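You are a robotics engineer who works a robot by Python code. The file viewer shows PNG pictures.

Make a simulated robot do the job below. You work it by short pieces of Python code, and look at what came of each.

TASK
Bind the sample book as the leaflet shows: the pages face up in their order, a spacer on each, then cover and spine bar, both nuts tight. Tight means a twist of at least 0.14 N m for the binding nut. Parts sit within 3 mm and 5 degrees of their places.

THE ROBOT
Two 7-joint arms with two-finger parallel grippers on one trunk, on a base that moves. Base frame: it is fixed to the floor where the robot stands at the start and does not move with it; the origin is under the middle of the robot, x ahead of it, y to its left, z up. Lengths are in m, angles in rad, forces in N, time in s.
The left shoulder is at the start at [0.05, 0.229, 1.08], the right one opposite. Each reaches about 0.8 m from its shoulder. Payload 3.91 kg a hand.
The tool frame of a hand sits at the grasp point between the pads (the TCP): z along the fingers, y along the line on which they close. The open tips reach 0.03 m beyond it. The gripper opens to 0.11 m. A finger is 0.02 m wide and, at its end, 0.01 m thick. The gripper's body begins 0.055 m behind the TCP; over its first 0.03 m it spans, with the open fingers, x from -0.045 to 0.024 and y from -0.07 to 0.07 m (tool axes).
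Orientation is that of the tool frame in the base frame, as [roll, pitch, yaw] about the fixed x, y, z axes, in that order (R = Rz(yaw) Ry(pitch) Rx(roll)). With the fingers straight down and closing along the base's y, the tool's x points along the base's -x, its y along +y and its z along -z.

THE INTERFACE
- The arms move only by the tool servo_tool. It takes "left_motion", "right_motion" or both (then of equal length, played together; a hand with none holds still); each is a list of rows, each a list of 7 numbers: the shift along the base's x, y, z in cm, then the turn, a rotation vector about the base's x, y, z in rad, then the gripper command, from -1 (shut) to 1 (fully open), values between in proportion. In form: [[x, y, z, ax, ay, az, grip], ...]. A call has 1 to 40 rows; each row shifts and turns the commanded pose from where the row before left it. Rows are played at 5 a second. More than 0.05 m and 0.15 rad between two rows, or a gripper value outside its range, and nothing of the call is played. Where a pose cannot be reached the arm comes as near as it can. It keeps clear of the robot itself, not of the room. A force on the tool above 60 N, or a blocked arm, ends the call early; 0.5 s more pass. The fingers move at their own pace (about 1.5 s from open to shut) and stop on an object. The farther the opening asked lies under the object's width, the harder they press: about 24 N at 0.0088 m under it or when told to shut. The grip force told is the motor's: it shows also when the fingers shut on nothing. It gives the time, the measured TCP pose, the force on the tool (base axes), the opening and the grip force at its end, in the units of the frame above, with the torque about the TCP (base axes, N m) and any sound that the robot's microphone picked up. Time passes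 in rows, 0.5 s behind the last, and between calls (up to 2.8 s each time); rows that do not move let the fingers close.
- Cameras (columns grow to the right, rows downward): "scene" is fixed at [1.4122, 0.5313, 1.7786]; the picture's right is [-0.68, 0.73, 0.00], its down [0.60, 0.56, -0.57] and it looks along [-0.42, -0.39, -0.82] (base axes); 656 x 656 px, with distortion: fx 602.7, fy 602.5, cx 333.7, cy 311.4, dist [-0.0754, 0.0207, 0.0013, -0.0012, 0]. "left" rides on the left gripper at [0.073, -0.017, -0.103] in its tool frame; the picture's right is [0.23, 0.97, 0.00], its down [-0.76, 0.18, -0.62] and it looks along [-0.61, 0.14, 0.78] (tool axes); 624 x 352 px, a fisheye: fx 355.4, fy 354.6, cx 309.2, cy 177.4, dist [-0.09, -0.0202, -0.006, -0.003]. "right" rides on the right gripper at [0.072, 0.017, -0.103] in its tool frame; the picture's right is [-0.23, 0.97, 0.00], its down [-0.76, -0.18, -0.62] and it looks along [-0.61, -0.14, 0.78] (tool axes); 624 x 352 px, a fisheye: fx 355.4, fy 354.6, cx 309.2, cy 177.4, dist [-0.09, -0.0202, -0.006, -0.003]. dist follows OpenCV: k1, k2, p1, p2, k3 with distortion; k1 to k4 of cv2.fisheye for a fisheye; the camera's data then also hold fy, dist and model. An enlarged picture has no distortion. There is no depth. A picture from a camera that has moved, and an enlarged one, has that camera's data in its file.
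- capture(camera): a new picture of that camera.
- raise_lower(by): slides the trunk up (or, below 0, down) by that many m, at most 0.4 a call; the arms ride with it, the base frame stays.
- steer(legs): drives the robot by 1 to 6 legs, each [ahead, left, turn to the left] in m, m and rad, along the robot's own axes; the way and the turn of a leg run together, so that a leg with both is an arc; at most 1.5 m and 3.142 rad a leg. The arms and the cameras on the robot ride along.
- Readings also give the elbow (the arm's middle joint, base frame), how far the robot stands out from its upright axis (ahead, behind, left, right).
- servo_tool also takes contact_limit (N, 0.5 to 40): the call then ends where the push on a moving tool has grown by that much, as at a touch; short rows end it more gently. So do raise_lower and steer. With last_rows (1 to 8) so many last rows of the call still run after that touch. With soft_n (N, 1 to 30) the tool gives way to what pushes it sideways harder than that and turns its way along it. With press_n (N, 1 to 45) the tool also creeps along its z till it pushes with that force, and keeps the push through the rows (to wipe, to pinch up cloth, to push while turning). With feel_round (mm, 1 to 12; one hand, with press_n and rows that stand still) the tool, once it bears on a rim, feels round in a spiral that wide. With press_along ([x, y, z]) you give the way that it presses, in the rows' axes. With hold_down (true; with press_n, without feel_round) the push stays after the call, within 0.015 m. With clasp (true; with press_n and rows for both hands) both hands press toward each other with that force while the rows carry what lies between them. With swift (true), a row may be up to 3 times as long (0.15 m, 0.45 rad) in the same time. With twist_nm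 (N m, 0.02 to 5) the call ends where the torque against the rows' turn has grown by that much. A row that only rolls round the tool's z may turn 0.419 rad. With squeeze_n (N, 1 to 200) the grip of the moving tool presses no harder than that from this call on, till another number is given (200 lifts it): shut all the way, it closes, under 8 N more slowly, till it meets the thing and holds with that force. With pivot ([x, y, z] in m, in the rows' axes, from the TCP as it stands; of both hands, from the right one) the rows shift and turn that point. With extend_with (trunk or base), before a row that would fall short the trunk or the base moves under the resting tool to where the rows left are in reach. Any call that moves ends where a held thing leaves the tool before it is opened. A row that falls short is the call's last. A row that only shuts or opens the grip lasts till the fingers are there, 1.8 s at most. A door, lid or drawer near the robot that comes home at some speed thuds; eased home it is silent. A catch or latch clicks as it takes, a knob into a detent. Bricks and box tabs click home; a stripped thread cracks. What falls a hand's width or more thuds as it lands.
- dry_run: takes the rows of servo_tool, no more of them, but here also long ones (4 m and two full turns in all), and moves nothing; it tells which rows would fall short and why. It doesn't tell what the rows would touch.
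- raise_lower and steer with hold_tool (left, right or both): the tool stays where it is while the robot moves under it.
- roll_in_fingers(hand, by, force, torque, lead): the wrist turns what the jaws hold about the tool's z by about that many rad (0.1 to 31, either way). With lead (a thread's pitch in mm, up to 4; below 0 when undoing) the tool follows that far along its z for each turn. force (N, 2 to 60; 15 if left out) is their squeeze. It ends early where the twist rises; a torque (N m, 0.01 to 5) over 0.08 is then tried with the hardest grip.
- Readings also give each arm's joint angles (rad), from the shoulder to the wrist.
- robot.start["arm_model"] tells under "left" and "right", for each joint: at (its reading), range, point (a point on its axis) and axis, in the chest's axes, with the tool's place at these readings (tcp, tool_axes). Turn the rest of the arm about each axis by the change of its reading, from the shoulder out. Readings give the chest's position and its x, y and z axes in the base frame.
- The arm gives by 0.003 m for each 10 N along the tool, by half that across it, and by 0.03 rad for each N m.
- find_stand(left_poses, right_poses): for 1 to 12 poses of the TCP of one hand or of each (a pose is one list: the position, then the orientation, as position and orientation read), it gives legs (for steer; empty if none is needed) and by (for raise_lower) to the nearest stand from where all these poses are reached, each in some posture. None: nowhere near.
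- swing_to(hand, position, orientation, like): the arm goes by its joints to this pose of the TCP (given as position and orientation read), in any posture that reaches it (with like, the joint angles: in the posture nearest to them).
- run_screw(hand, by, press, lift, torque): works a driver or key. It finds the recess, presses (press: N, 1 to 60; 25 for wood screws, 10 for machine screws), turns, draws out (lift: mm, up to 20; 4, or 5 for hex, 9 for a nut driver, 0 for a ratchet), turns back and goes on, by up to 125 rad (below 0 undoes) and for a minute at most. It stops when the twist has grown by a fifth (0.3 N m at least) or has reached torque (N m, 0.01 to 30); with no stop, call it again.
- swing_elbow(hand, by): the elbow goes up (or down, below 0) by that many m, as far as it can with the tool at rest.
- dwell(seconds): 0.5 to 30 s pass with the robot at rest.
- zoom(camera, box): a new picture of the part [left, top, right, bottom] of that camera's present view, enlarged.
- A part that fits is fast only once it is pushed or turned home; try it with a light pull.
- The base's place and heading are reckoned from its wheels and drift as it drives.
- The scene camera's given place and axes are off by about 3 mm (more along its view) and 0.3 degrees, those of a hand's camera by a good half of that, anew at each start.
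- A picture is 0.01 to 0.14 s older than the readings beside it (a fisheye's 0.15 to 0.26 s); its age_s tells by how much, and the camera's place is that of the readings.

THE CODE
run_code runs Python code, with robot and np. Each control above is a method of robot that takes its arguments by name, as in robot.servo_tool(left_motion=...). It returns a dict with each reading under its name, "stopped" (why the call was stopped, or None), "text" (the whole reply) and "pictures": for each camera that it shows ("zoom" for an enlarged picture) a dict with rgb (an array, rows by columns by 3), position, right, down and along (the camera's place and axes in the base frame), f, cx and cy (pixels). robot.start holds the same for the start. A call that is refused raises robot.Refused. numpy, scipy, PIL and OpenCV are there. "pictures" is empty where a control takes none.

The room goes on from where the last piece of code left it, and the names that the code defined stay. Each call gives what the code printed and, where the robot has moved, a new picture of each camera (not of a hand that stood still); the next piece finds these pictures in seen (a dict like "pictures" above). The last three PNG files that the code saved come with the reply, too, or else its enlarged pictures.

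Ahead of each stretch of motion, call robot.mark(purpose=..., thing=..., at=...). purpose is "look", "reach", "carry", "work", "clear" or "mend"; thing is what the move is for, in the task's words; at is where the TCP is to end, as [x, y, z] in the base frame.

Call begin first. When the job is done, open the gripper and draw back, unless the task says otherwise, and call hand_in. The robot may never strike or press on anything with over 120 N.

Request:
begin()

```text
The code runs in /workdir/runs/start0.
time: 0.0
left_position: [0.5337, 0.2079, 1.0847]
left_orientation: [-3.141, 0.0, -3.14]
left_wrist_force: [-0.1, 0.1, 0.3]
left_moment: [0.02, -0.03, -0.02]
left_gripper_width: 0.1101
left_grip_force: 0.1
left_joint angles: [1.939, 0.564, -1.543, 1.229, -1.346, 1.883, -2.435]
left_elbow: [0.3044, 0.38, 1.1762]
right_position: [0.3162, -0.1581, 1.1172]
right_orientation: [3.141, 0.002, -3.141]
right_wrist_force: [-0.2, -0.4, 0.6]
right_moment: [-0.02, -0.02, -0.02]
right_gripper_width: 0.1102
right_grip_force: 0.0
right_joint angles: [1.915, 0.73, -1.14, 2.028, -1.0, 2.011, -1.655]
right_elbow: [0.2743, -0.4225, 1.1686]
trunk travel left (down, up): [-0.3, 0.203]
robot x, y, heading: [-0.0018, 0.0006, -0.001]
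stands out: [0.581, 0.295, 0.441, 0.49]
chest position: [-0.0005, -0.0002, 1.0798]
chest axes: [[1.0, 0.0, 0.0], [0.0, 1.0, 0.0], [0.0, 0.0, 1.0]]
at 0 s; pictures: scene, right, left
```

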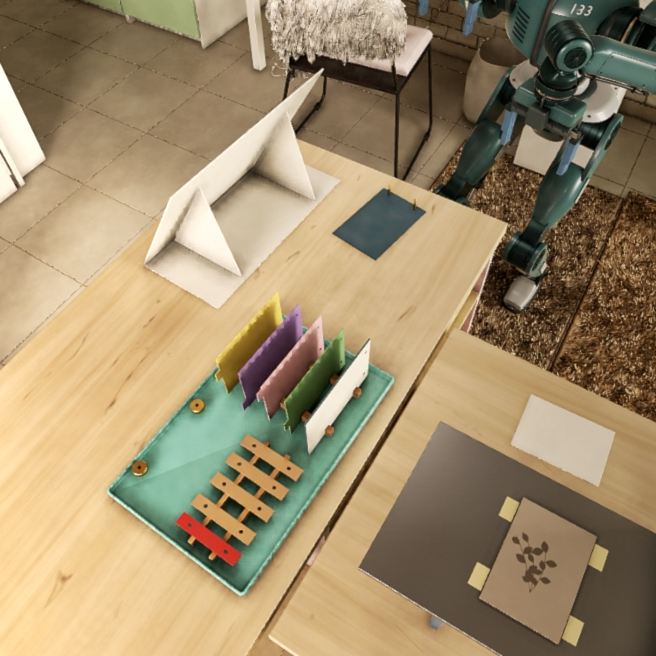

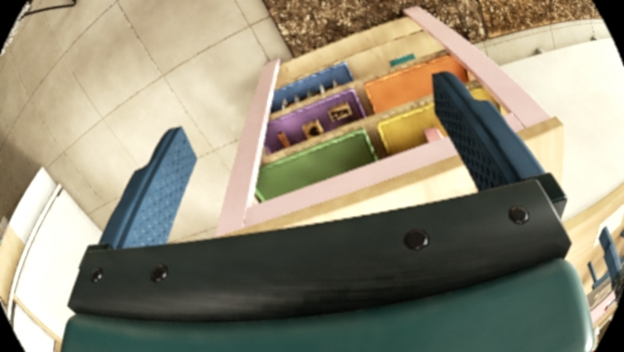

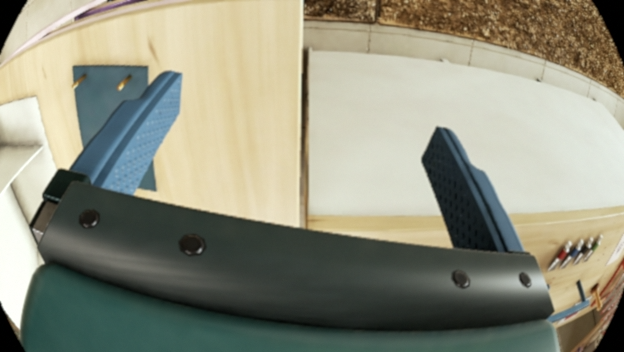

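```python
print(robot.start.keys())
for k,v in robot.start['pictures'].items():
    print(k,{a:(b if a!='rgb' else b.shape) for a,b in v.items()})
print(robot.start['arm_model'])
z1=robot.zoom(camera='scene',box=[100,280,420,600])
z2=robot.zoom(camera='scene',box=[320,160,440,280])
z3=robot.zoom(camera='scene',box=[130,60,380,310])
print(z1['text'])
print({a:(b if a!='rgb' else b.shape) for a,b in z1['pictures']['zoom'].items()})
```

```text
dict_keys(['stopped', 'text', 'time', 'left_position', 'left_orientation', 'left_wrist_force', 'left_moment', 'left_gripper_width', 'left_grip_force', 'left_joint angles', 'left_elbow', 'right_position', 'right_orientation', 'right_wrist_force', 'right_moment', 'right_gripper_width', 'right_grip_force', 'right_joint angles', 'right_elbow', 'trunk travel left (down, up)', 'robot x, y, heading', 'stands out', 'chest position', 'chest axes', 'pictures', 'arm_model'])
scene {'position': array([1.4122, 0.5313, 1.7786]), 'right': array([-0.6815,  0.7319,  0.    ]), 'down': array([ 0.601 ,  0.5596, -0.5707]), 'along': array([-0.4177, -0.3889, -0.8211]), 'f': 602.7, 'cx': 333.7, 'cy': 311.4, 'fy': 602.5, 'dist': array([-0.0754,  0.0207,  0.0013, -0.0012,  0.    ]), 'model': 'radial', 'age_s': 0.089, 'rgb': (656, 656, 3)}
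right {'position': array([ 0.2414, -0.1398,  1.2203]), 'right': array([ 2.303e-01,  9.731e-01, -6.000e-04]), 'down': array([ 0.7618, -0.18  ,  0.6223]), 'along': array([ 0.6055, -0.1438, -0.7827]), 'f': 355.4, 'cx': 309.2, 'cy': 177.4, 'fy': 354.6, 'dist': array([-0.09  , -0.0202, -0.006 , -0.003 ]), 'model': 'fisheye', 'age_s': 0.228, 'rgb': (352, 624, 3)}
left {'position': array([0.4602, 0.1914, 1.1882]), 'right': array([-2.282e-01,  9.736e-01, -1.000e-04]), 'down': array([0.7616, 0.1786, 0.623 ]), 'along': array([ 0.6065,  0.1421, -0.7822]), 'f': 355.4, 'cx': 309.2, 'cy': 177.4, 'fy': 354.6, 'dist': array([-0.09  , -0.0202, -0.006 , -0.003 ]), 'model': 'fisheye', 'age_s': 0.244, 'rgb': (352, 624, 3)}
{'left': {'at': [1.93836, 0.56444, -1.542, 1.22924, -1.3453, 1.88338, -2.43508], 'range': [[-1.15192, 2.96706], [-0.40143, 2.56563], [-2.56563, 2.56563], [0.03491, 2.51327], [-2.86234, 2.86234], [-2.00713, 2.00713], [-3.00197, 3.00197]], 'point': [[0.05, 0.1646, 0.0], [0.05, 0.229, 0.0], [0.1233, 0.2787, 0.0282], [0.3042, 0.3779, 0.0985], [0.3853, 0.3345, 0.1323], [0.5332, 0.2087, 0.1951], [0.5332, 0.2087, 0.1401]], 'axis': [[0.0, -1.0, 0.0], [-0.3593, 0.0, 0.9332], [-0.7885, -0.5349, -0.3035], [0.3735, -0.0243, -0.9273], [-0.7246, 0.6165, -0.308], [0.648, 0.7616, -0.0001], [-0.0003, 0.0003, 1.0]], 'slides': [False, False, False, False, False, False, False], 'tcp': [0.5332, 0.2087, 0.0051], 'tool_axes': [[-1.0, -0.0015, -0.0003], [-0.0015, 1.0, -0.0003], [0.0003, -0.0003, -1.0]]}, 'right': {'at': [1.91463, 0.72955, -1.14005, 2.02755, -1.00007, 2.00992, -1.65457], 'range': [[-1.15192, 2.96706], [-0.40143, 2.56563], [-2.56563, 2.56563], [0.03491, 2.51327], [-2.86234, 2.86234], [-2.00713, 2.00713], [-3.00197, 3.00197]], 'point': [[0.05, -0.1646, 0.0], [0.05, -0.229, 0.0], [0.1153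, -0.291, 0.0234], [0.2762, -0.4221, 0.0899], [0.2998, -0.3415, 0.1405], [0.3153, -0.1575, 0.2272], [0.3153, -0.1575, 0.1722]], 'axis': [[0.0, -1.0, 0.0], [0.3372, 0.0, -0.9414], [0.7018, -0.6665, 0.2513], [-0.5684, -0.3113, 0.7616], [0.0758, 0.9019, 0.4252], [-0.9965, 0.0838, 0.0], [0.0, 0.0, -1.0]], 'slides': [False, False, False, False, False, False, False], 'tcp': [0.3153, -0.1575, 0.0372], 'tool_axes': [[-1.0, 0.0, 0.0], [0.0, 1.0, 0.0], [0.0, 0.0, -1.0]]}}
2.00 times; it has an f, cx and cy of its own
{'position': array([1.4122, 0.5313, 1.7786]), 'right': array([-0.6815,  0.7319,  0.    ]), 'down': array([ 0.601 ,  0.5596, -0.5707]), 'along': array([-0.4177, -0.3889, -0.8211]), 'f': 1207.2, 'cx': 479.4, 'cy': 63.7, 'age_s': 0.089, 'rgb': (656, 656, 3)}
at 0 s; pictures: 002_zoom.png, 003_zoom.png, 004_zoom.png
```

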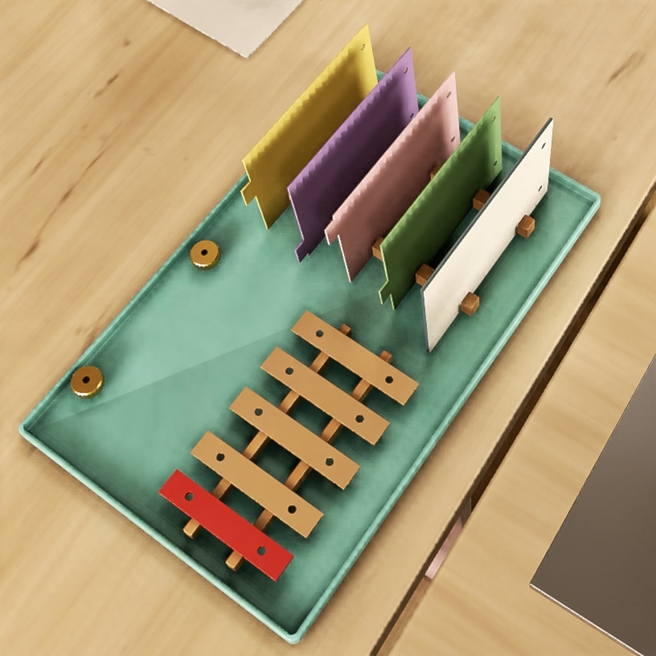

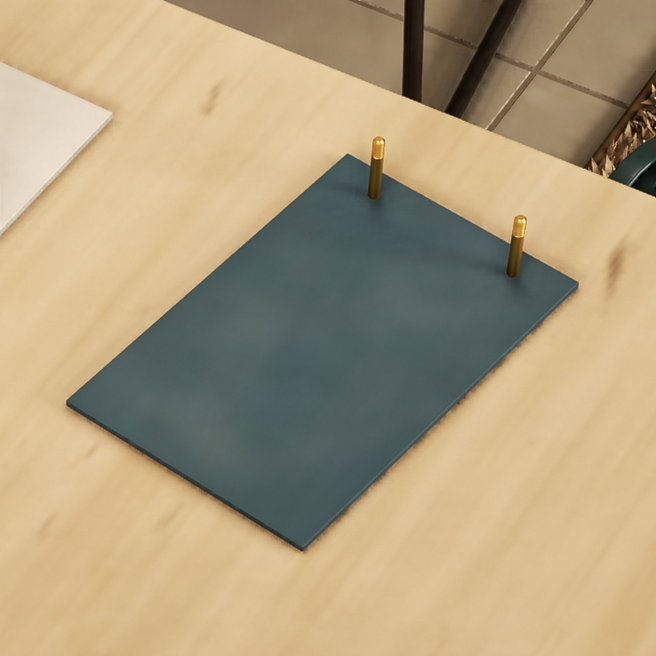

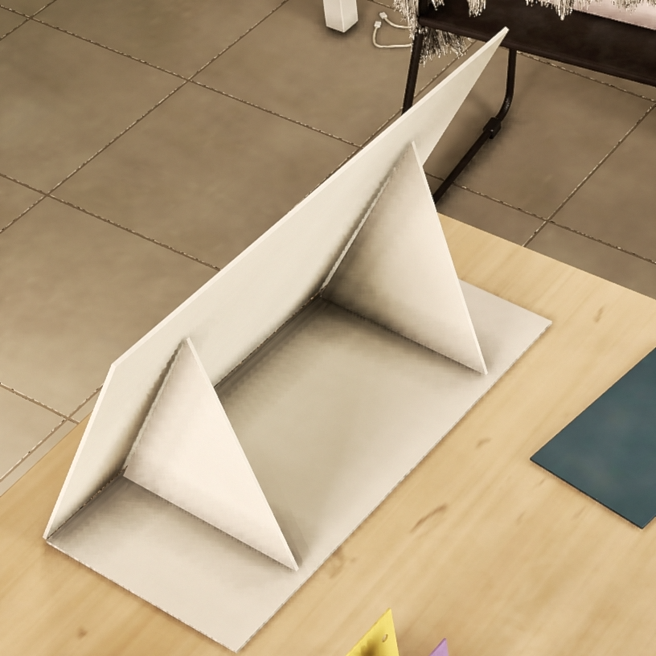

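```python
import cv2, json
from PIL import Image, ImageDraw
from scipy.spatial.transform import Rotation as Rot
np.set_printoptions(precision=4,suppress=True,linewidth=160)
def ray(p,uv):
    uv=np.array(uv,float).reshape(-1,1,2)
    K=np.array([[p['f'],0,p['cx']],[0,p.get('fy',p['f']),p['cy']],[0,0,1]])
    m=p.get('model')
    if m=='fisheye': n=cv2.fisheye.undistortPoints(uv,K,np.array(p['dist'],float).reshape(4,1))
    elif m=='radial': n=cv2.undistortPointsIter(uv,K,np.array(p['dist'],float),None,None,(3,100,1e-10))
    else: n=cv2.undistortPoints(uv,K,None)
    n=n.reshape(-1,2)
    d=n[:,:1]*np.array(p['right'])+n[:,1:]*np.array(p['down'])+np.array(p['along'])
    return d/np.linalg.norm(d,axis=1,keepdims=True)
def proj(p,P):
    P=np.array(P,float).reshape(-1,3)-np.array(p['position'])
    c=np.stack([P@np.array(p['right']),P@np.array(p['down']),P@np.array(p['along'])],1)
    K=np.array([[p['f'],0,p['cx']],[0,p.get('fy',p['f']),p['cy']],[0,0,1]])
    m=p.get('model')
    if m=='fisheye': uv=cv2.fisheye.projectPoints(c.reshape(-1,1,3),np.zeros(3),np.zeros(3),K,np.array(p['dist'],float))[0]
    else: uv=cv2.projectPoints(c,np.zeros(3),np.zeros(3),K,np.array(p['dist'],float) if m=='radial' else None)[0]
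    return uv.reshape(-1,2)
def onz(p,uv,z):
    d=ray(p,uv); o=np.array(p['position'])
    t=(z-o[2])/d[:,2]
    return o+d*t[:,None]
def tri(obs):
    A=np.zeros((3,3));b=np.zeros(3)
    L=[]
    for p,uv in obs:
        d=ray(p,uv)[0];o=np.array(p['position']);M=np.eye(3)-np.outer(d,d);A+=M;b+=M@o;L.append((M,o))
    X=np.linalg.solve(A,b)
    return X,[float(np.linalg.norm(M@(X-o))) for M,o in L]
def Z(cam,box):
    return robot.zoom(camera=cam,box=box)['pictures']['zoom']
def save(p,name,scale=1):
    im=Image.fromarray(p['rgb'] if isinstance(p,dict) else p)
    if scale!=1: im=im.resize((int(im.width*scale),int(im.height*scale)),Image.LANCZOS)
    im.save(name)
S0=robot.start['pictures']
zb=z2['pictures']['zoom']; zt=z1['pictures']['zoom']; zl=z3['pictures']['zoom']
lz=Z('left',[50,40,190,200])
print({a:(b if a!='rgb' else b.shape) for a,b in lz.items()})
print(tri([(S0['scene'],(506,223)),(S0['left'],(304,0))]))
```

```text
{'position': array([0.4602, 0.1914, 1.1882]), 'right': array([-0.2282,  0.9736, -0.0001]), 'down': array([0.7616, 0.1786, 0.623 ]), 'along': array([ 0.6065,  0.1421, -0.7822]), 'f': 795.0, 'cx': 904.8, 'cy': 517.8, 'age_s': 0.244, 'rgb': (624, 624, 3)}
(array([0.5158, 0.1992, 0.84  ]), [1.98887429567657e-05, 1.988874295679614e-05])
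at 0 s; pictures: 005_zoom.png
```

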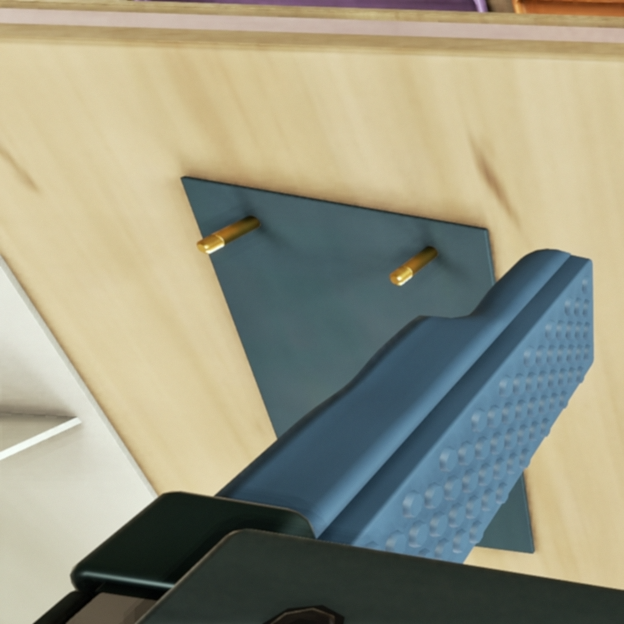

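```python
for n,a,b in [('c-y near',(348,154),(182,177)),('c+y near',(578,283),(487,228)),('c+y far',(303,548),(533,552)),('p1 base',(374,196),(254,222)),('p1 top',(379,139),(200,247)),('p2 base',(513,273),(431,252)),('p2 top',(520,217),(394,280))]:
    print(n,*tri([(zb,a),(lz,b)]))
```

```text
c-y near [ 0.6163 -0.0634  0.8491] [0.007988763087737653, 0.007988763087737558]
c+y near [0.6106 0.0508 0.8467] [0.005991235178635562, 0.005991235178635546]
c+y far [0.7904 0.0616 0.851 ] [0.006176304502340305, 0.006176304502340358]
p1 base [ 0.6287 -0.0396  0.8499] [0.00790062622165349, 0.007900626221653597]
p1 top [ 0.6283 -0.0402  0.8806] [0.008110427261737538, 0.00811042726173754]
p2 base [0.6254 0.0289 0.8494] [0.006983170011232946, 0.006983170011232957]
p2 top [0.6255 0.0285 0.88  ] [0.006939742633856719, 0.006939742633856628]
at 0 s; pictures: none, as the robot has not moved
```

```python
H=0.845
sc=S0['scene']
print('table',onz(sc,[(506,223),(297,139),(0,367),(250,656),(430,360)],H))
print('other table',onz(sc,[(456,329),(656,420),(270,636)],H))
print('book',onz(zb,[(348,154),(578,283),(303,548),(67,403)],H+.003))
print('leaflet base',onz(zl,[(551,323),(237,651),(46,539)],H+.003))
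print('tray',onz(zt,[(20,430),(296,642),(601,197),(378,72)],H+.015))
print('nuts',onz(zt,[(204,252),(86,379)],H+.015))
print('spacers',onz(zt,[(319,333),(389,380),(289,370),(360,418),(258,411),(330,461),(220,456),(292,509),(189,496),(262,550)],H+.02))
print('pages bottom far',onz(zt,[(268,228),(300,262),(351,281),(394,308),(429,350)],H+.005))
print('chair',onz(sc,[(398,178),(430,130),(262,68)],0))
# top view
def topview(p,x0,x1,y0,y1,z,res):
    xs=np.arange(x1,x0,-res); ys=np.arange(y1,y0,-res)
    X,Y=np.meshgrid(xs,ys,indexing='ij')
    uv=proj(p,np.stack([X.ravel(),Y.ravel(),np.full(X.size,z)],1)).astype(np.float32).reshape(X.shape+(2,))
    return cv2.remap(p['rgb'],uv[...,0],uv[...,1],cv2.INTER_CUBIC)
tv=topview(sc,0.3,1.7,-0.6,0.8,H,0.0015)
im=Image.fromarray(tv);d=ImageDraw.Draw(im)
for x in np.arange(0.4,1.7,0.1):
    v=(1.7-x)/0.0015; d.line([(0,v),(12,v)],fill='red'); d.text((14,v-5),'%.1f'%x,fill='red')
for y in np.arange(-0.5,0.8,0.1):
    u=(0.8-y)/0.0015; d.line([(u,0),(u,12)],fill='red'); d.text((u-8,14),'%.1f'%y,fill='red')
im.save('tv.png')
```

```text
table [[ 0.5206  0.2009  0.845 ]
 [ 0.6312 -0.3148  0.845 ]
 [ 1.4376 -0.2693  0.845 ]
 [ 1.4367  0.3976  0.845 ]
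 [ 0.8973  0.2876  0.845 ]]
other table [[0.8116 0.2823 0.845 ]
 [0.7262 0.6476 0.845 ]
 [1.4004 0.3995 0.845 ]]
book [[ 0.6201 -0.0547  0.848 ]
 [ 0.6135  0.0582  0.848 ]
 [ 0.7898  0.067   0.848 ]
 [ 0.7968 -0.0459  0.848 ]]
leaflet base [[ 0.6697 -0.1399  0.848 ]
 [ 1.0822 -0.0746  0.848 ]
 [ 1.1133 -0.2638  0.848 ]]
tray [[1.4344 0.0715 0.86  ]
 [1.3902 0.3366 0.86  ]
 [0.9758 0.268  0.86  ]
 [1.0155 0.0341 0.86  ]]
nuts [[1.2421 0.0584 0.86  ]
 [1.3756 0.0756 0.86  ]]
spacers [[1.2262 0.1832 0.865 ]
 [1.2153 0.2517 0.865 ]
 [1.263  0.1886 0.865 ]
 [1.2515 0.2568 0.865 ]
 [1.3011 0.1955 0.865 ]
 [1.2894 0.2639 0.865 ]
 [1.3433 0.2006 0.865 ]
 [1.3323 0.2691 0.865 ]
 [1.3779 0.2065 0.865 ]
 [1.3662 0.2746 0.865 ]]
pages bottom far [[1.1885 0.0758 0.85  ]
 [1.1912 0.1195 0.85  ]
 [1.1739 0.1634 0.85  ]
 [1.1664 0.2067 0.85  ]
 [1.1727 0.2529 0.85  ]]
chair [[-0.1887 -0.5834  0.    ]
 [-0.5398 -0.6799  0.    ]
 [-0.3507 -1.6085  0.    ]]
at 0 s; pictures: tv.png
```

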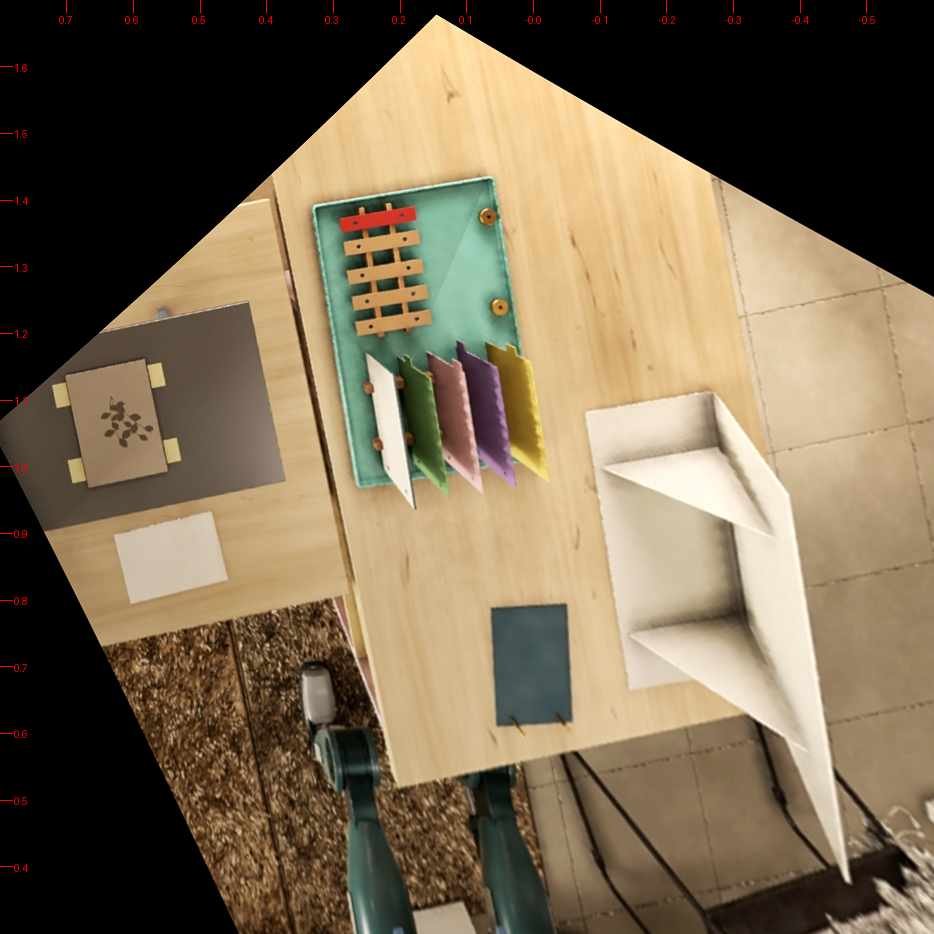

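```python
print('foot',onz(sc,[(515,308),(535,280),(505,297)],0.02))
print('white box',onz(sc,[(515,163),(560,175)],0.02))
print('cabinet',onz(sc,[(45,160),(0,200),(203,48),(255,68)],0.0))
zr=Z('scene',[400,0,656,330])
zr2=Z('right',[200,0,580,260])
zr3=Z('left',[280,0,624,352])
dn=[np.pi,0,np.pi]
print(robot.find_stand(left_poses=[[1.37,0.24,0.87]+dn])['text'])
print(robot.find_stand(right_poses=[[1.37,0.24,0.87]+dn])['text'])
print(robot.find_stand(right_poses=[[1.37,0.24,0.87]+dn,[0.63,0,0.87]+dn])['text'])
print(robot.find_stand(left_poses=[[1.37,0.24,0.87]+dn,[0.63,0,0.87]+dn])['text'])
```

```text
foot [[ 0.0621  0.1652  0.02  ]
 [-0.0981  0.1499  0.02  ]
 [ 0.0457  0.1111  0.02  ]]
white box [[-0.5974 -0.2604  0.02  ]
 [-0.669  -0.0765  0.02  ]]
cabinet [[ 0.7817 -1.8167  0.    ]
 [ 1.0486 -1.7388  0.    ]
 [-0.267  -1.9777  0.    ]
 [-0.3266 -1.6349  0.    ]]
legs: None
by: None
legs: None
by: None
legs: None
by: None
legs: None
by: None
at 0 s; pictures: scene, 006_zoom.png, 007_zoom.png, 008_zoom.png
```

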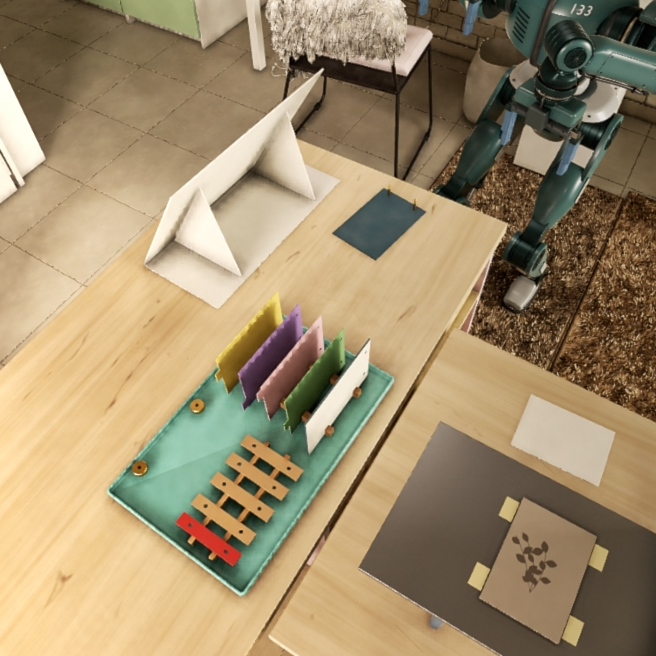

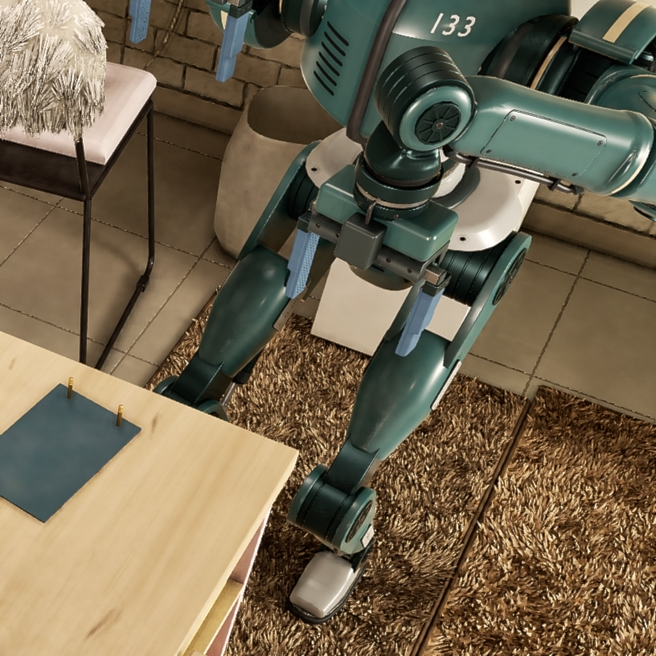

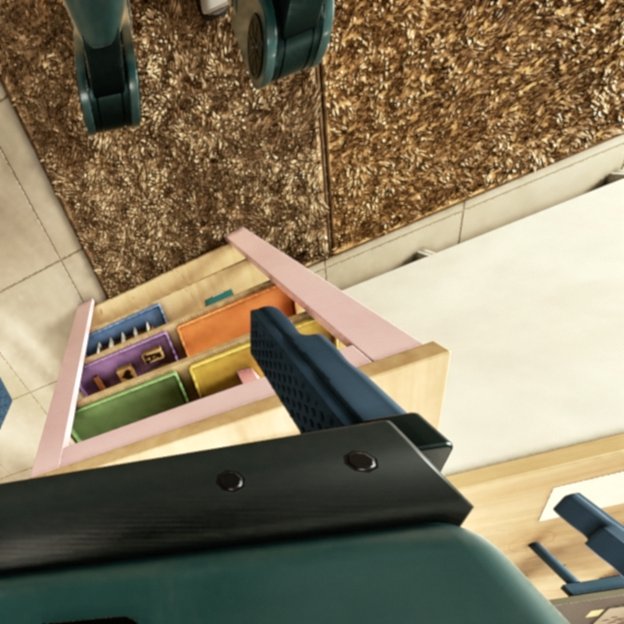

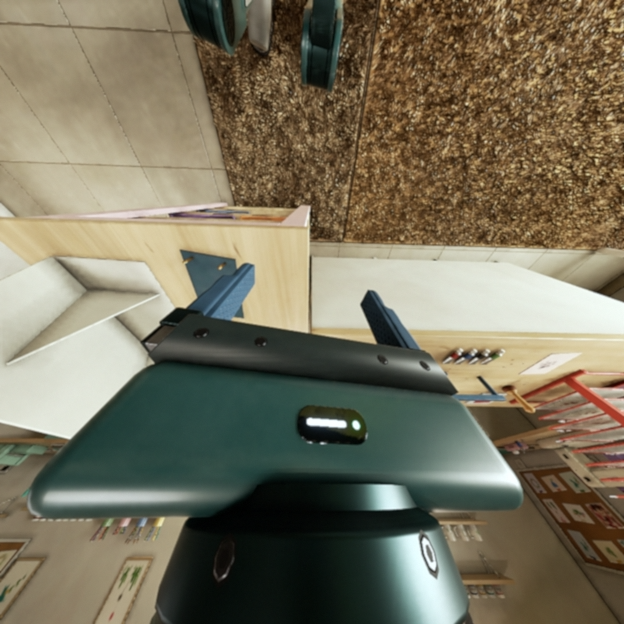

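```python
pr=zr2; pl=zr3
print('knee L',tri([(zr,(322,530)),(pr,(275,78))]), tri([(zr,(322,530)),(pl,(318,85))]), tri([(pr,(275,80)),(pl,(318,88))]))
print('knee R',tri([(pr,(110,128)),(pl,(222,50))]))
for P in [[0.63,0,0.87],[0.8,0,0.9],[0.9,0.1,0.95],[1.0,0.1,0.95],[1.1,0.1,0.95],[1.2,0.2,0.87],[1.24,0.06,0.87],[1.37,0.07,0.87],[1.3,0.23,0.87]]:
    for yaw in [np.pi,np.pi+1.78]:
        a=robot.find_stand(left_poses=[P+[np.pi,0,yaw]]); b=robot.find_stand(right_poses=[P+[np.pi,0,yaw]])
        print(P,round(yaw,2),a['legs'],a['by'],'|',b['legs'],b['by'])
```

```text
knee L (array([0.1991, 0.1548, 0.3782]), [0.010403507850588894, 0.010403507850588993]) (array([0.1799, 0.1525, 0.3628]), [0.0061506732068070166, 0.006150673206807046]) (array([0.2029, 0.1458, 0.3914]), [0.006769124603382001, 0.0067691246033820115])
knee R (array([ 0.1958, -0.1518,  0.3616]), [0.007584597101348254, 0.007584597101348198])
[0.63, 0, 0.87] 3.14 [[0.15, 0.0, 0.0]] 0.0 | [[0.15, 0.0, 0.0]] 0.0
[0.63, 0, 0.87] 4.92 [[0.15, 0.0, 0.0]] 0.0 | [[0.15, 0.0, 0.0]] 0.0
[0.8, 0, 0.9] 3.14 [[0.225, -0.075, 0.0], [0.0, 0.0, -0.262]] 0.0 | [[0.225, 0.0, 0.0], [0.0, 0.0, 0.524]] 0.0
[0.8, 0, 0.9] 4.92 [[0.225, -0.075, 0.0], [0.0, 0.0, -0.262]] 0.0 | [[0.225, 0.0, 0.0], [0.0, 0.0, 0.524]] 0.0
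[0.9, 0.1, 0.95] 3.14 [[0.3, -0.225, 0.0], [0.0, 0.0, -0.524]] 0.0 | [[0.225, 0.0, 0.0], [0.0, 0.0, 1.047]] 0.0
[0.9, 0.1, 0.95] 4.92 [[0.3, -0.225, 0.0], [0.0, 0.0, -0.524]] 0.0 | [[0.225, 0.0, 0.0], [0.0, 0.0, 1.047]] 0.0
[1.0, 0.1, 0.95] 3.14 [[0.225, 0.0, 0.0], [0.0, 0.0, -1.047]] 0.0 | [[0.375, 0.525, 0.0], [0.0, 0.0, 0.524]] 0.0
[1.0, 0.1, 0.95] 4.92 [[0.225, 0.0, 0.0], [0.0, 0.0, -1.047]] 0.0 | [[0.375, 0.525, 0.0], [0.0, 0.0, 0.524]] 0.0
[1.1, 0.1, 0.95] 3.14 [[0.975, -0.675, 0.0]] 0.0 | None None
[1.1, 0.1, 0.95] 4.92 [[0.975, -0.675, 0.0]] 0.0 | None None
[1.2, 0.2, 0.87] 3.14 None None | None None
[1.2, 0.2, 0.87] 4.92 None None | None None
[1.24, 0.06, 0.87] 3.14 [[1.125, -0.675, 0.0]] 0.0 | None None
[1.24, 0.06, 0.87] 4.92 [[1.125, -0.675, 0.0]] 0.0 | None None
[1.37, 0.07, 0.87] 3.14 [[1.2, -0.675, 0.0]] 0.0 | None None
[1.37, 0.07, 0.87] 4.92 [[1.2, -0.675, 0.0]] 0.0 | None None
[1.3, 0.23, 0.87] 3.14 None None | None None
[1.3, 0.23, 0.87] 4.92 None None | None None
at 0 s; pictures: scene
```

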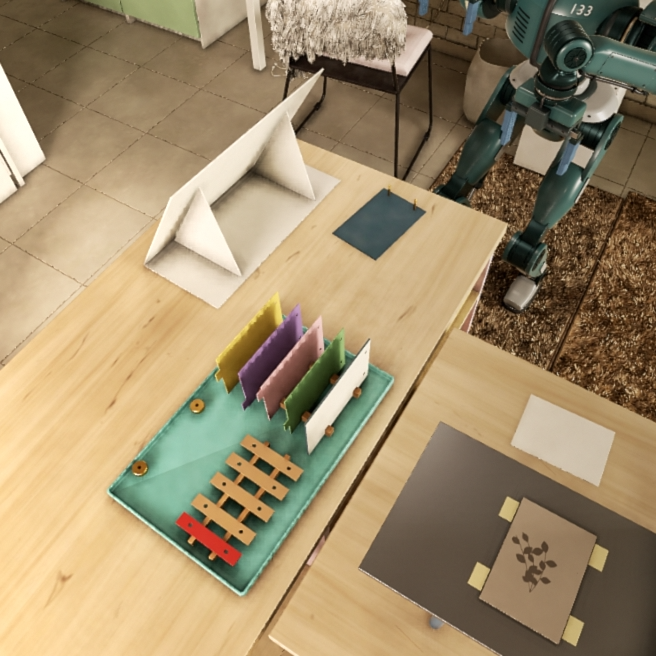

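```python
a1=Z('scene',[420,200,560,340])
a2=Z('left',[260,10,480,230])
a3=Z('scene',[205,280,385,460])
```

```text
at 0 s; pictures: 051_zoom.png, 052_zoom.png, 053_zoom.png
```

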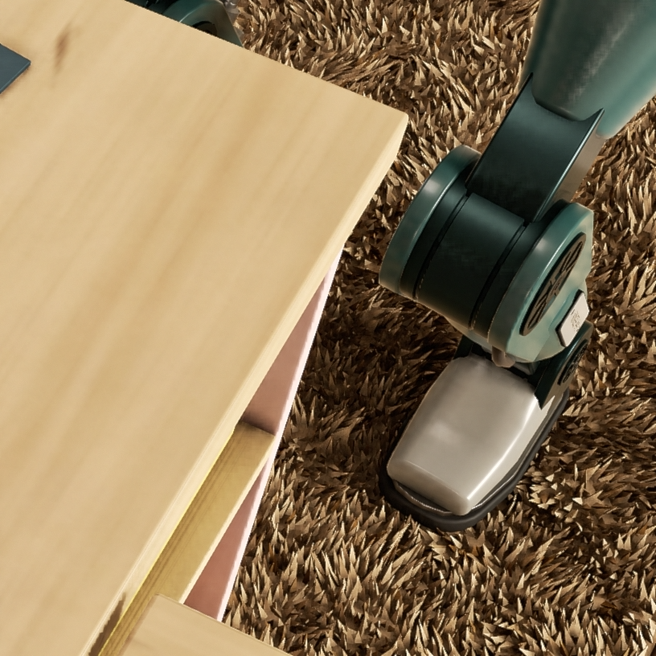

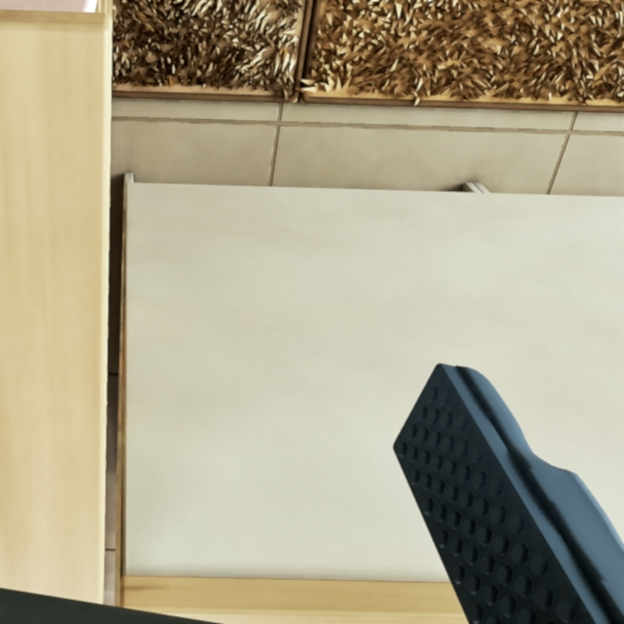

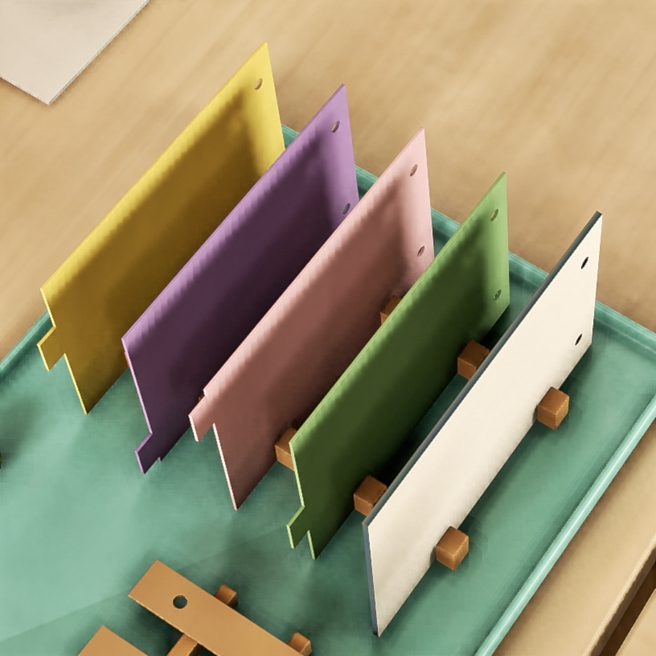

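```python
print('main corner',tri([(a1,(408,114)),(a2,(104,22))]))
print('t2 corner',tri([(a1,(158,595)),(a2,(126,588))]))
print('t2 foot', onz(a2,[(128,174),(470,183)],0))
print('leaflet top near',tri([(zl,(507,28)),(zr3,(5,363))]))
print('leaflet support',tri([(zl,(486,373)),(lz,(80,420))]))
b1=Z('left',[0,60,130,330])
AM=robot.start['arm_model']
def fk(side,q,full=False):
    m=AM[side]; R=np.eye(3); t=np.zeros(3); pts=[];axs=[]
    for i in range(7):
        p=R@np.array(m['point'][i])+t; a=R@np.array(m['axis'][i]); a/=np.linalg.norm(a)
        pts.append(p);axs.append(a)
        Ri=Rot.from_rotvec(a*(q[i]-m['at'][i])).as_matrix()
        R=Ri@R; t=Ri@(t-p)+p
    P=R@np.array(m['tcp'])+t; Rt=R@np.array(m['tool_axes']).T
    return (P,Rt,np.array(pts),np.array(axs)) if full else (P,Rt)
for s in ['left','right']:
    P,R,pts,ax=fk(s,robot.start[s+'_joint angles'],True)
    print(P,np.linalg.norm(pts[3]-pts[1]),np.linalg.norm(pts[5]-pts[3]),np.linalg.norm(P-pts[5]))
    q=np.array(AM[s]['at']);q[3]=0.035;P,R,pts,ax=fk(s,q,True);print('max wrist',np.linalg.norm(pts[5]-pts[1]))
    for e in [0.2,0.4,0.6,0.8]:
        q[3]=e;P,R,pts,ax=fk(s,q,True);print(e,np.linalg.norm(pts[5]-pts[1]))
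```

```text
main corner (array([0.5128, 0.1984, 0.8376]), [0.0032503384536456607, 0.0032503384536457258])
t2 corner (array([0.8072, 0.2744, 0.8381]), [0.001720369495413915, 0.0017203694954138126])
t2 foot [[0.8208 0.2786 0.    ]
 [0.7206 0.7618 0.    ]]
leaflet top near (array([ 0.6984, -0.1549,  1.1069]), [0.024801797741250933, 0.024801797741250832])
leaflet support (array([ 0.7499, -0.1453,  0.8526]), [0.007837921029202466, 0.007837921029202501])
[0.5334 0.2087 0.0051] 0.31063016681646727 0.3006679259707802 0.18999999999999997
max wrist 0.6105902550530996
0.2 0.6109372376112276
0.4 0.6057895979731962
0.6 0.5945907802948628
0.8 0.5774527763781083
[ 0.3152 -0.1578  0.0373] 0.31070252656988 0.30065471864582544 0.19000000000000006
max wrist 0.6106552553026466
0.2 0.610992127102793
0.4 0.6058317636396057
0.6 0.59461982959685
0.8 0.5774684496116245
at 0 s; pictures: 054_zoom.png
```

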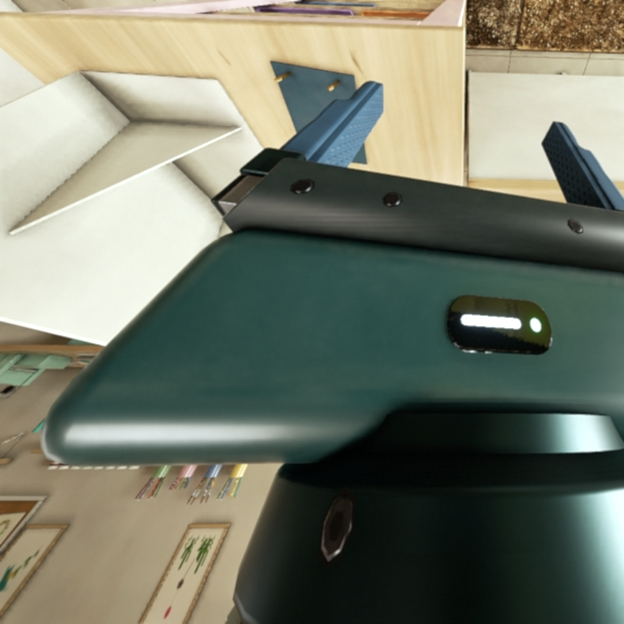

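```python
def onplane(p,uv,P0,n):
    d=ray(p,uv);o=np.array(p['position']);n=np.array(n,float)
    t=((np.array(P0)-o)@n)/(d@n);return o+d*t[:,None]
n=np.array([0.9877,0.156,0])
print(onplane(zl,[(114,363),(46,539)],[1.0822,-0.0746,0.848],n),onplane(zl,[(507,28)],[0.6697,-0.1399,0.848],n))
def state(r):
    global ST
    for k,v in r.items():
        if k not in('pictures','text'): ST[k]=v
    return r
ST={}
state(robot.start)
def pose(h):
    return np.array(ST[h+'_position'],float),Rot.from_euler('xyz',ST[h+'_orientation']).as_matrix()
def rows_to(P0,R0,P1,R1,g0,g1=None,ds=0.04,da=0.13,n=None,ease=False):
    g1=g0 if g1 is None else g1
    rv=Rot.from_matrix(R1@R0.T).as_rotvec(); d=np.array(P1)-np.array(P0)
    if n is None: n=max(1,int(np.ceil(max(np.linalg.norm(d)/ds,np.linalg.norm(rv)/da))))
    return [list(map(float,list(d/n*100)+list(rv/n)+[g0+(g1-g0)*(i+1)/n])) for i in range(n)]
def Rfrom(z,x):
    z=np.array(z,float);z/=np.linalg.norm(z);x=np.array(x,float);x=x-z*(x@z);x/=np.linalg.norm(x)
    return np.stack([x,np.cross(z,x),z],1)
CAM={'left':(np.array([0.073,-0.017,-0.103]),np.array([0.23,0.97,0]),np.array([-0.76,0.18,-0.62]),np.array([-0.61,0.14,0.78])),
     'right':(np.array([0.072,0.017,-0.103]),np.array([-0.23,0.97,0]),np.array([-0.76,-0.18,-0.62]),np.array([-0.61,-0.14,0.78]))}
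for h in CAM:
    P,R=pose(h);p=S0[h]
    c=(R.T@(p['position']-P),R.T@p['right'],R.T@p['down'],R.T@p['along']);print(h,c);CAM[h]=c
def vcam(h,P,R):
    p=dict(S0[h]);c=CAM[h];p['position']=P+R@c[0];p['right']=R@c[1];p['down']=R@c[2];p['along']=R@c[3];return p
LF=np.array([[0.70,-0.33,0.85],[1.113,-0.264,0.85],[1.095,-0.16,1.13],[0.683,-0.225,1.13]])
P0,R0=pose('right')
for zdir,xdir,W in [((0.85,0.35,-0.35),(0,-1,-0.6),(0.47,-0.63,1.10)),((0.9,0.3,-0.15),(0,-1,-0.3),(0.47,-0.63,1.08)),((0.55,0.5,-0.65),(-0.3,-0.6,-0.6),(0.45,-0.65,1.15))]:
    R1=Rfrom(zdir,xdir);P1=np.array(W)+0.19*R1[:,2]
    v=vcam('right',P1,R1);print(P1,v['position'],v['along'],np.linalg.norm(Rot.from_matrix(R1@R0.T).as_rotvec()));print(proj(v,LF).round())
    print(robot.dry_run(right_motion=rows_to(P0,R0,P1,R1,1))['text'])
```

```text
[[ 1.0886 -0.1153  1.1166]
 [ 1.1124 -0.2661  0.8453]] [[ 0.6762 -0.181   1.1141]]
left (array([ 0.0735, -0.0164, -0.1035]), array([ 0.2266,  0.974 , -0.0005]), array([-0.7619,  0.177 , -0.6231]), array([-0.6067,  0.1416,  0.7821]))
right (array([ 0.0746,  0.0184, -0.1032]), array([-0.2309,  0.973 ,  0.0016]), array([-0.7629, -0.1801, -0.6209]), array([-0.6038, -0.1446,  0.7838]))
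[ 0.6342 -0.5624  1.0324] [ 0.5438 -0.6521  1.0135] [0.6843 0.7094 0.1685] 1.7208995929364905
[[515.  79.]
 [337.  23.]
 [291. 158.]
 [409. 299.]]
right hand would fall short: row 7, 8, 9, 10, 11, 12, 13, 14 (row 7: joint 7 at its end (1 is at the shoulder); short by 0.012 m and 0.035 rad; another posture of the arm reaches the last pose; with extend_with the robot looks for a place from which the rows are in reach)
[ 0.648  -0.5707  1.0503] [ 0.5651 -0.6655  1.0241] [0.6215 0.753  0.216 ] 1.9871922364354662
[[552. 143.]
 [399.  19.]
 [309. 128.]
 [378. 306.]]
right hand would fall short: row 8, 9, 10, 11, 12, 13, 14, 15, 16 (row 8: joint 7 at its end (1 is at the shoulder); short by 0.016 m and 0.052 rad; another posture of the arm reaches the last pose; with extend_with the robot looks for a place from which the rows are in reach)
[ 0.5558 -0.5538  1.0249] [ 0.4626 -0.6419  1.0351] [ 0.7228  0.6893 -0.0489] 1.2963201325351612
[[365.  42.]
 [230. 106.]
 [268. 235.]
 [418. 268.]]
right hand would fall short: row 6, 7, 8, 9, 10, 11, 12 (row 6: joint 7 at its end (1 is at the shoulder); short by 0.004 m and 0.017 rad; another posture of the arm reaches the last pose; with extend_with the robot looks for a place from which the rows are in reach)
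at 0 s; pictures: scene
```

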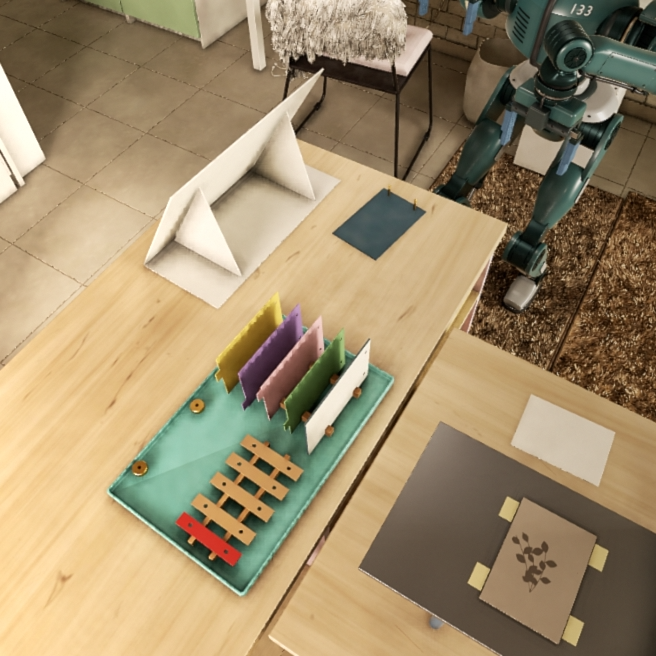

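```python
w1=Z('right',[60,0,570,20])
w2=Z('left',[40,0,500,20])
w3=Z('scene',[480,0,656,176])
for w in (w1,w2): print(w['f'],w['cx'],w['cy'])
```

```text
249.2 293.6 485.0
284.9 415.8 518.9
at 0 s; pictures: 059_zoom.png, 060_zoom.png, 061_zoom.png
```

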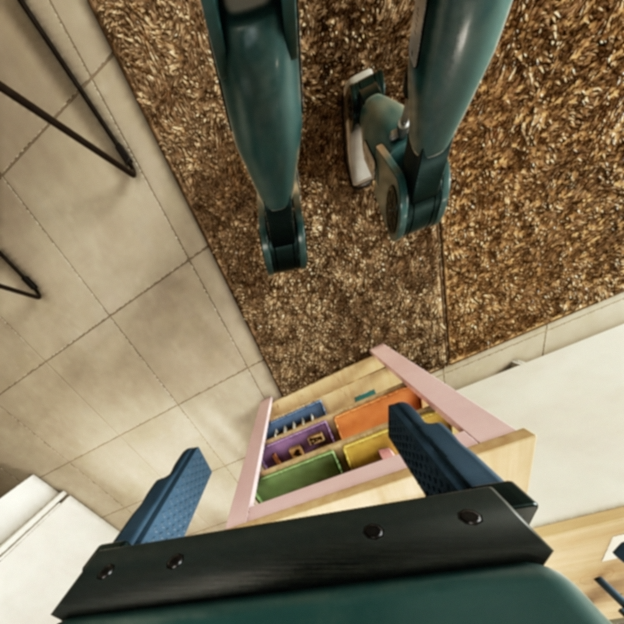

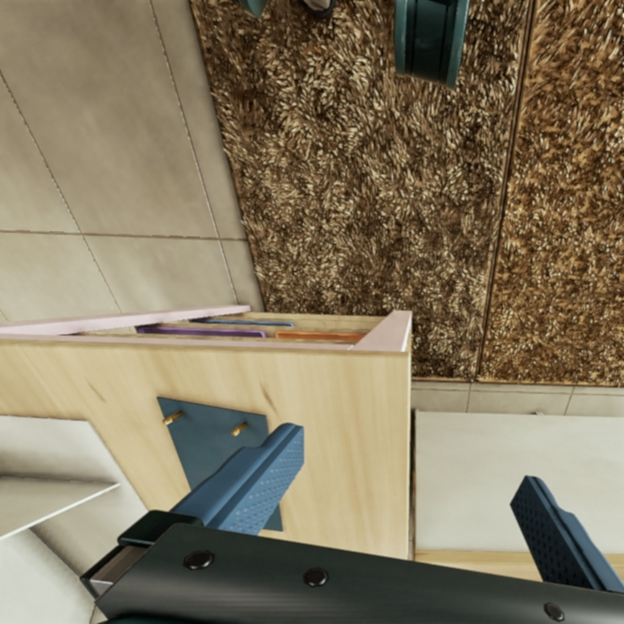

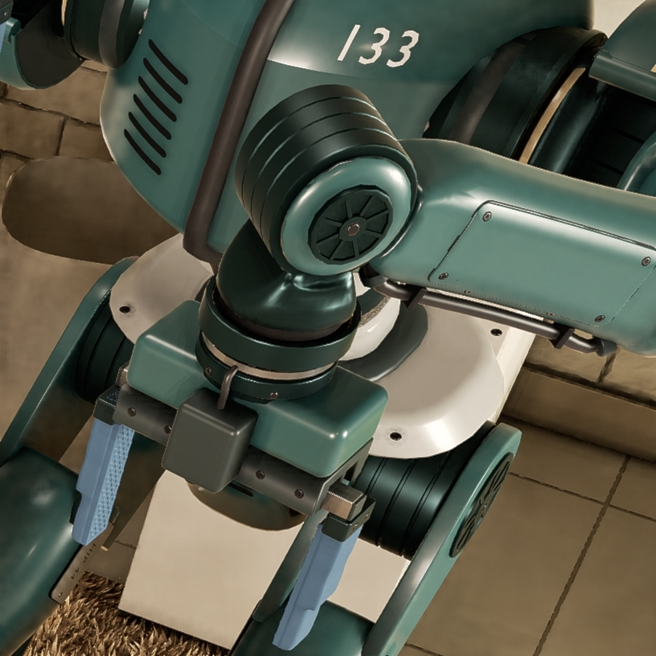

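```python
for y in (0.18,0.2,0.22): print(y,onplane(w3,[(482,503),(520,430)],[0,y,0],[0,1,0]), onplane(a1,[(553,283)],[0,y,0],[0,1,0]))
print('knee outer/inner front',tri([(w1,(440,218)),(w2,(455,84))]),tri([(w1,(398,238)),(w2,(398,72))]))
print('right knee',onz(w1,[(268,273),(306,268)],0.38))
print('right thigh top',onz(w1,[(203,5),(298,5)],0.58),onz(w1,[(203,5),(298,5)],0.65))
# mirrored camera for symmetric points on the pelvis plate
def mirror(p):
    q=dict(p);M=np.array([1,-1,1.])
    for k in('position','right','down','along'): q[k]=np.array(p[k])*M
    return q
print('bolt',tri([(w3,(396,436)),(mirror(w3),(126,309))]))
print('hip top',tri([(w3,(512,426)),(mirror(w3),(122,260))]))
print('table legs',onz(w1,[(383,346),(268,398)],0),onz(w2,[(405,312),(245,306)],0))
print('chair',onz(w1,[(133,175),(38,295)],0))
f1=Z('left',[60,50,220,210])
f2=Z('right',[80,110,230,260])
```

```text
0.18 [[-0.1382  0.18    0.6851]
 [-0.1477  0.18    0.7492]] [[0.0788 0.18   0.3166]]
0.2 [[-0.05    0.2     0.7474]
 [-0.0589  0.2     0.8078]] [[0.1548 0.2    0.3999]]
0.22 [[0.0383 0.22   0.8096]
 [0.0299 0.22   0.8664]] [[0.2307 0.22   0.4831]]
knee outer/inner front (array([0.2028, 0.1943, 0.4358]), [0.0026875721663008347, 0.002687572166300741]) (array([0.2131, 0.1072, 0.4352]), [0.0017457009406236887, 0.0017457009406237614])
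right knee [[ 0.199  -0.1978  0.38  ]
 [ 0.212  -0.1009  0.38  ]]
right thigh top [[-0.0642 -0.1886  0.58  ]
 [-0.0358 -0.0687  0.58  ]] [[-0.0308 -0.1832  0.65  ]
 [-0.0055 -0.0765  0.65  ]]
bolt (array([-0.0473,  0.1207,  0.7677]), [0.0006783207557463356, 0.0006783207557462769])
hip top (array([-0.1365,  0.175 ,  0.7506]), [0.005209784501156209, 0.00520978450115614])
table legs [[ 0.5256  0.1903  0.    ]
 [ 0.6269 -0.3606  0.    ]] [[ 0.5199  0.1678  0.    ]
 [ 0.6261 -0.3562  0.    ]]
chair [[-0.1432 -0.5687  0.    ]
 [ 0.036  -1.1155  0.    ]]
at 0 s; pictures: 062_zoom.png, 063_zoom.png
```

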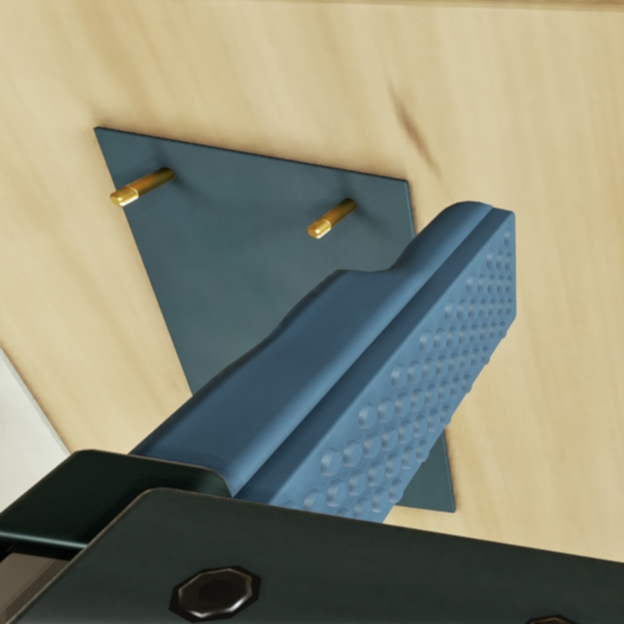

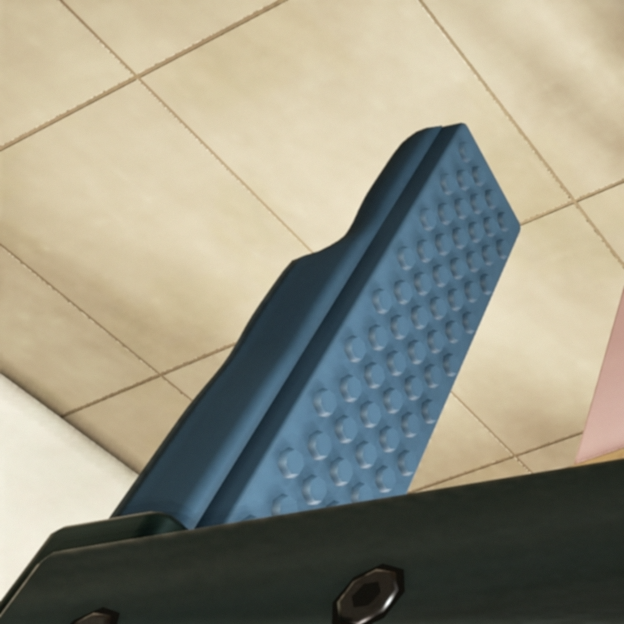

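```python
def intool(p,h,uvs,axis,val,PR=None):
    P,R=PR if PR else pose(h)
    X=onplane(p,uvs,P+R[:,axis]*val,R[:,axis]); return (X-P)@R
print(intool(f1,'left',[(514,211),(492,206),(455,204),(388,268),(338,270),(272,335),(130,455),(245,498)],0,0.01)*1000)
print(intool(f1,'left',[(514,211),(516,316)],1,-0.055)*1000)
print(intool(f2,'right',[(465,124),(440,126),(420,130),(343,238),(293,260),(235,343),(115,514),(200,524)],0,0.01)*1000)
print(intool(f2,'right',[(465,124),(520,228)],1,-0.055)*1000)
s1=Z('scene',[170,465,280,575])
s2=Z('scene',[210,420,320,530])
s3=Z('scene',[120,385,220,485])
```

```text
[[ 10.     -59.0196  36.3857]
 [ 10.     -62.7628  36.4787]
 [ 10.     -68.1206  34.1135]
 [ 10.     -68.3986   8.1315]
 [ 10.     -73.7515   4.7621]
 [ 10.     -73.0842 -13.8406]
 [ 10.     -73.7673 -38.6857]
 [ 10.     -61.3667 -42.0093]]
[[ 15.9977 -55.      23.1797]
 [ -3.0109 -55.      23.5311]]
[[ 10.     -60.6777  38.8804]
 [ 10.     -65.4154  40.1584]
 [ 10.     -68.9504  40.3112]
 [ 10.     -69.9061  11.3692]
 [ 10.     -76.0761   8.2407]
 [ 10.     -75.8708  -8.694 ]
 [ 10.     -75.6188 -35.0878]
 [ 10.     -63.7407 -38.5188]]
[[ 14.6367 -55.      28.6771]
 [ -4.2057 -55.      28.3687]]
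at 0 s; pictures: 064_zoom.png, 065_zoom.png, 066_zoom.png
```

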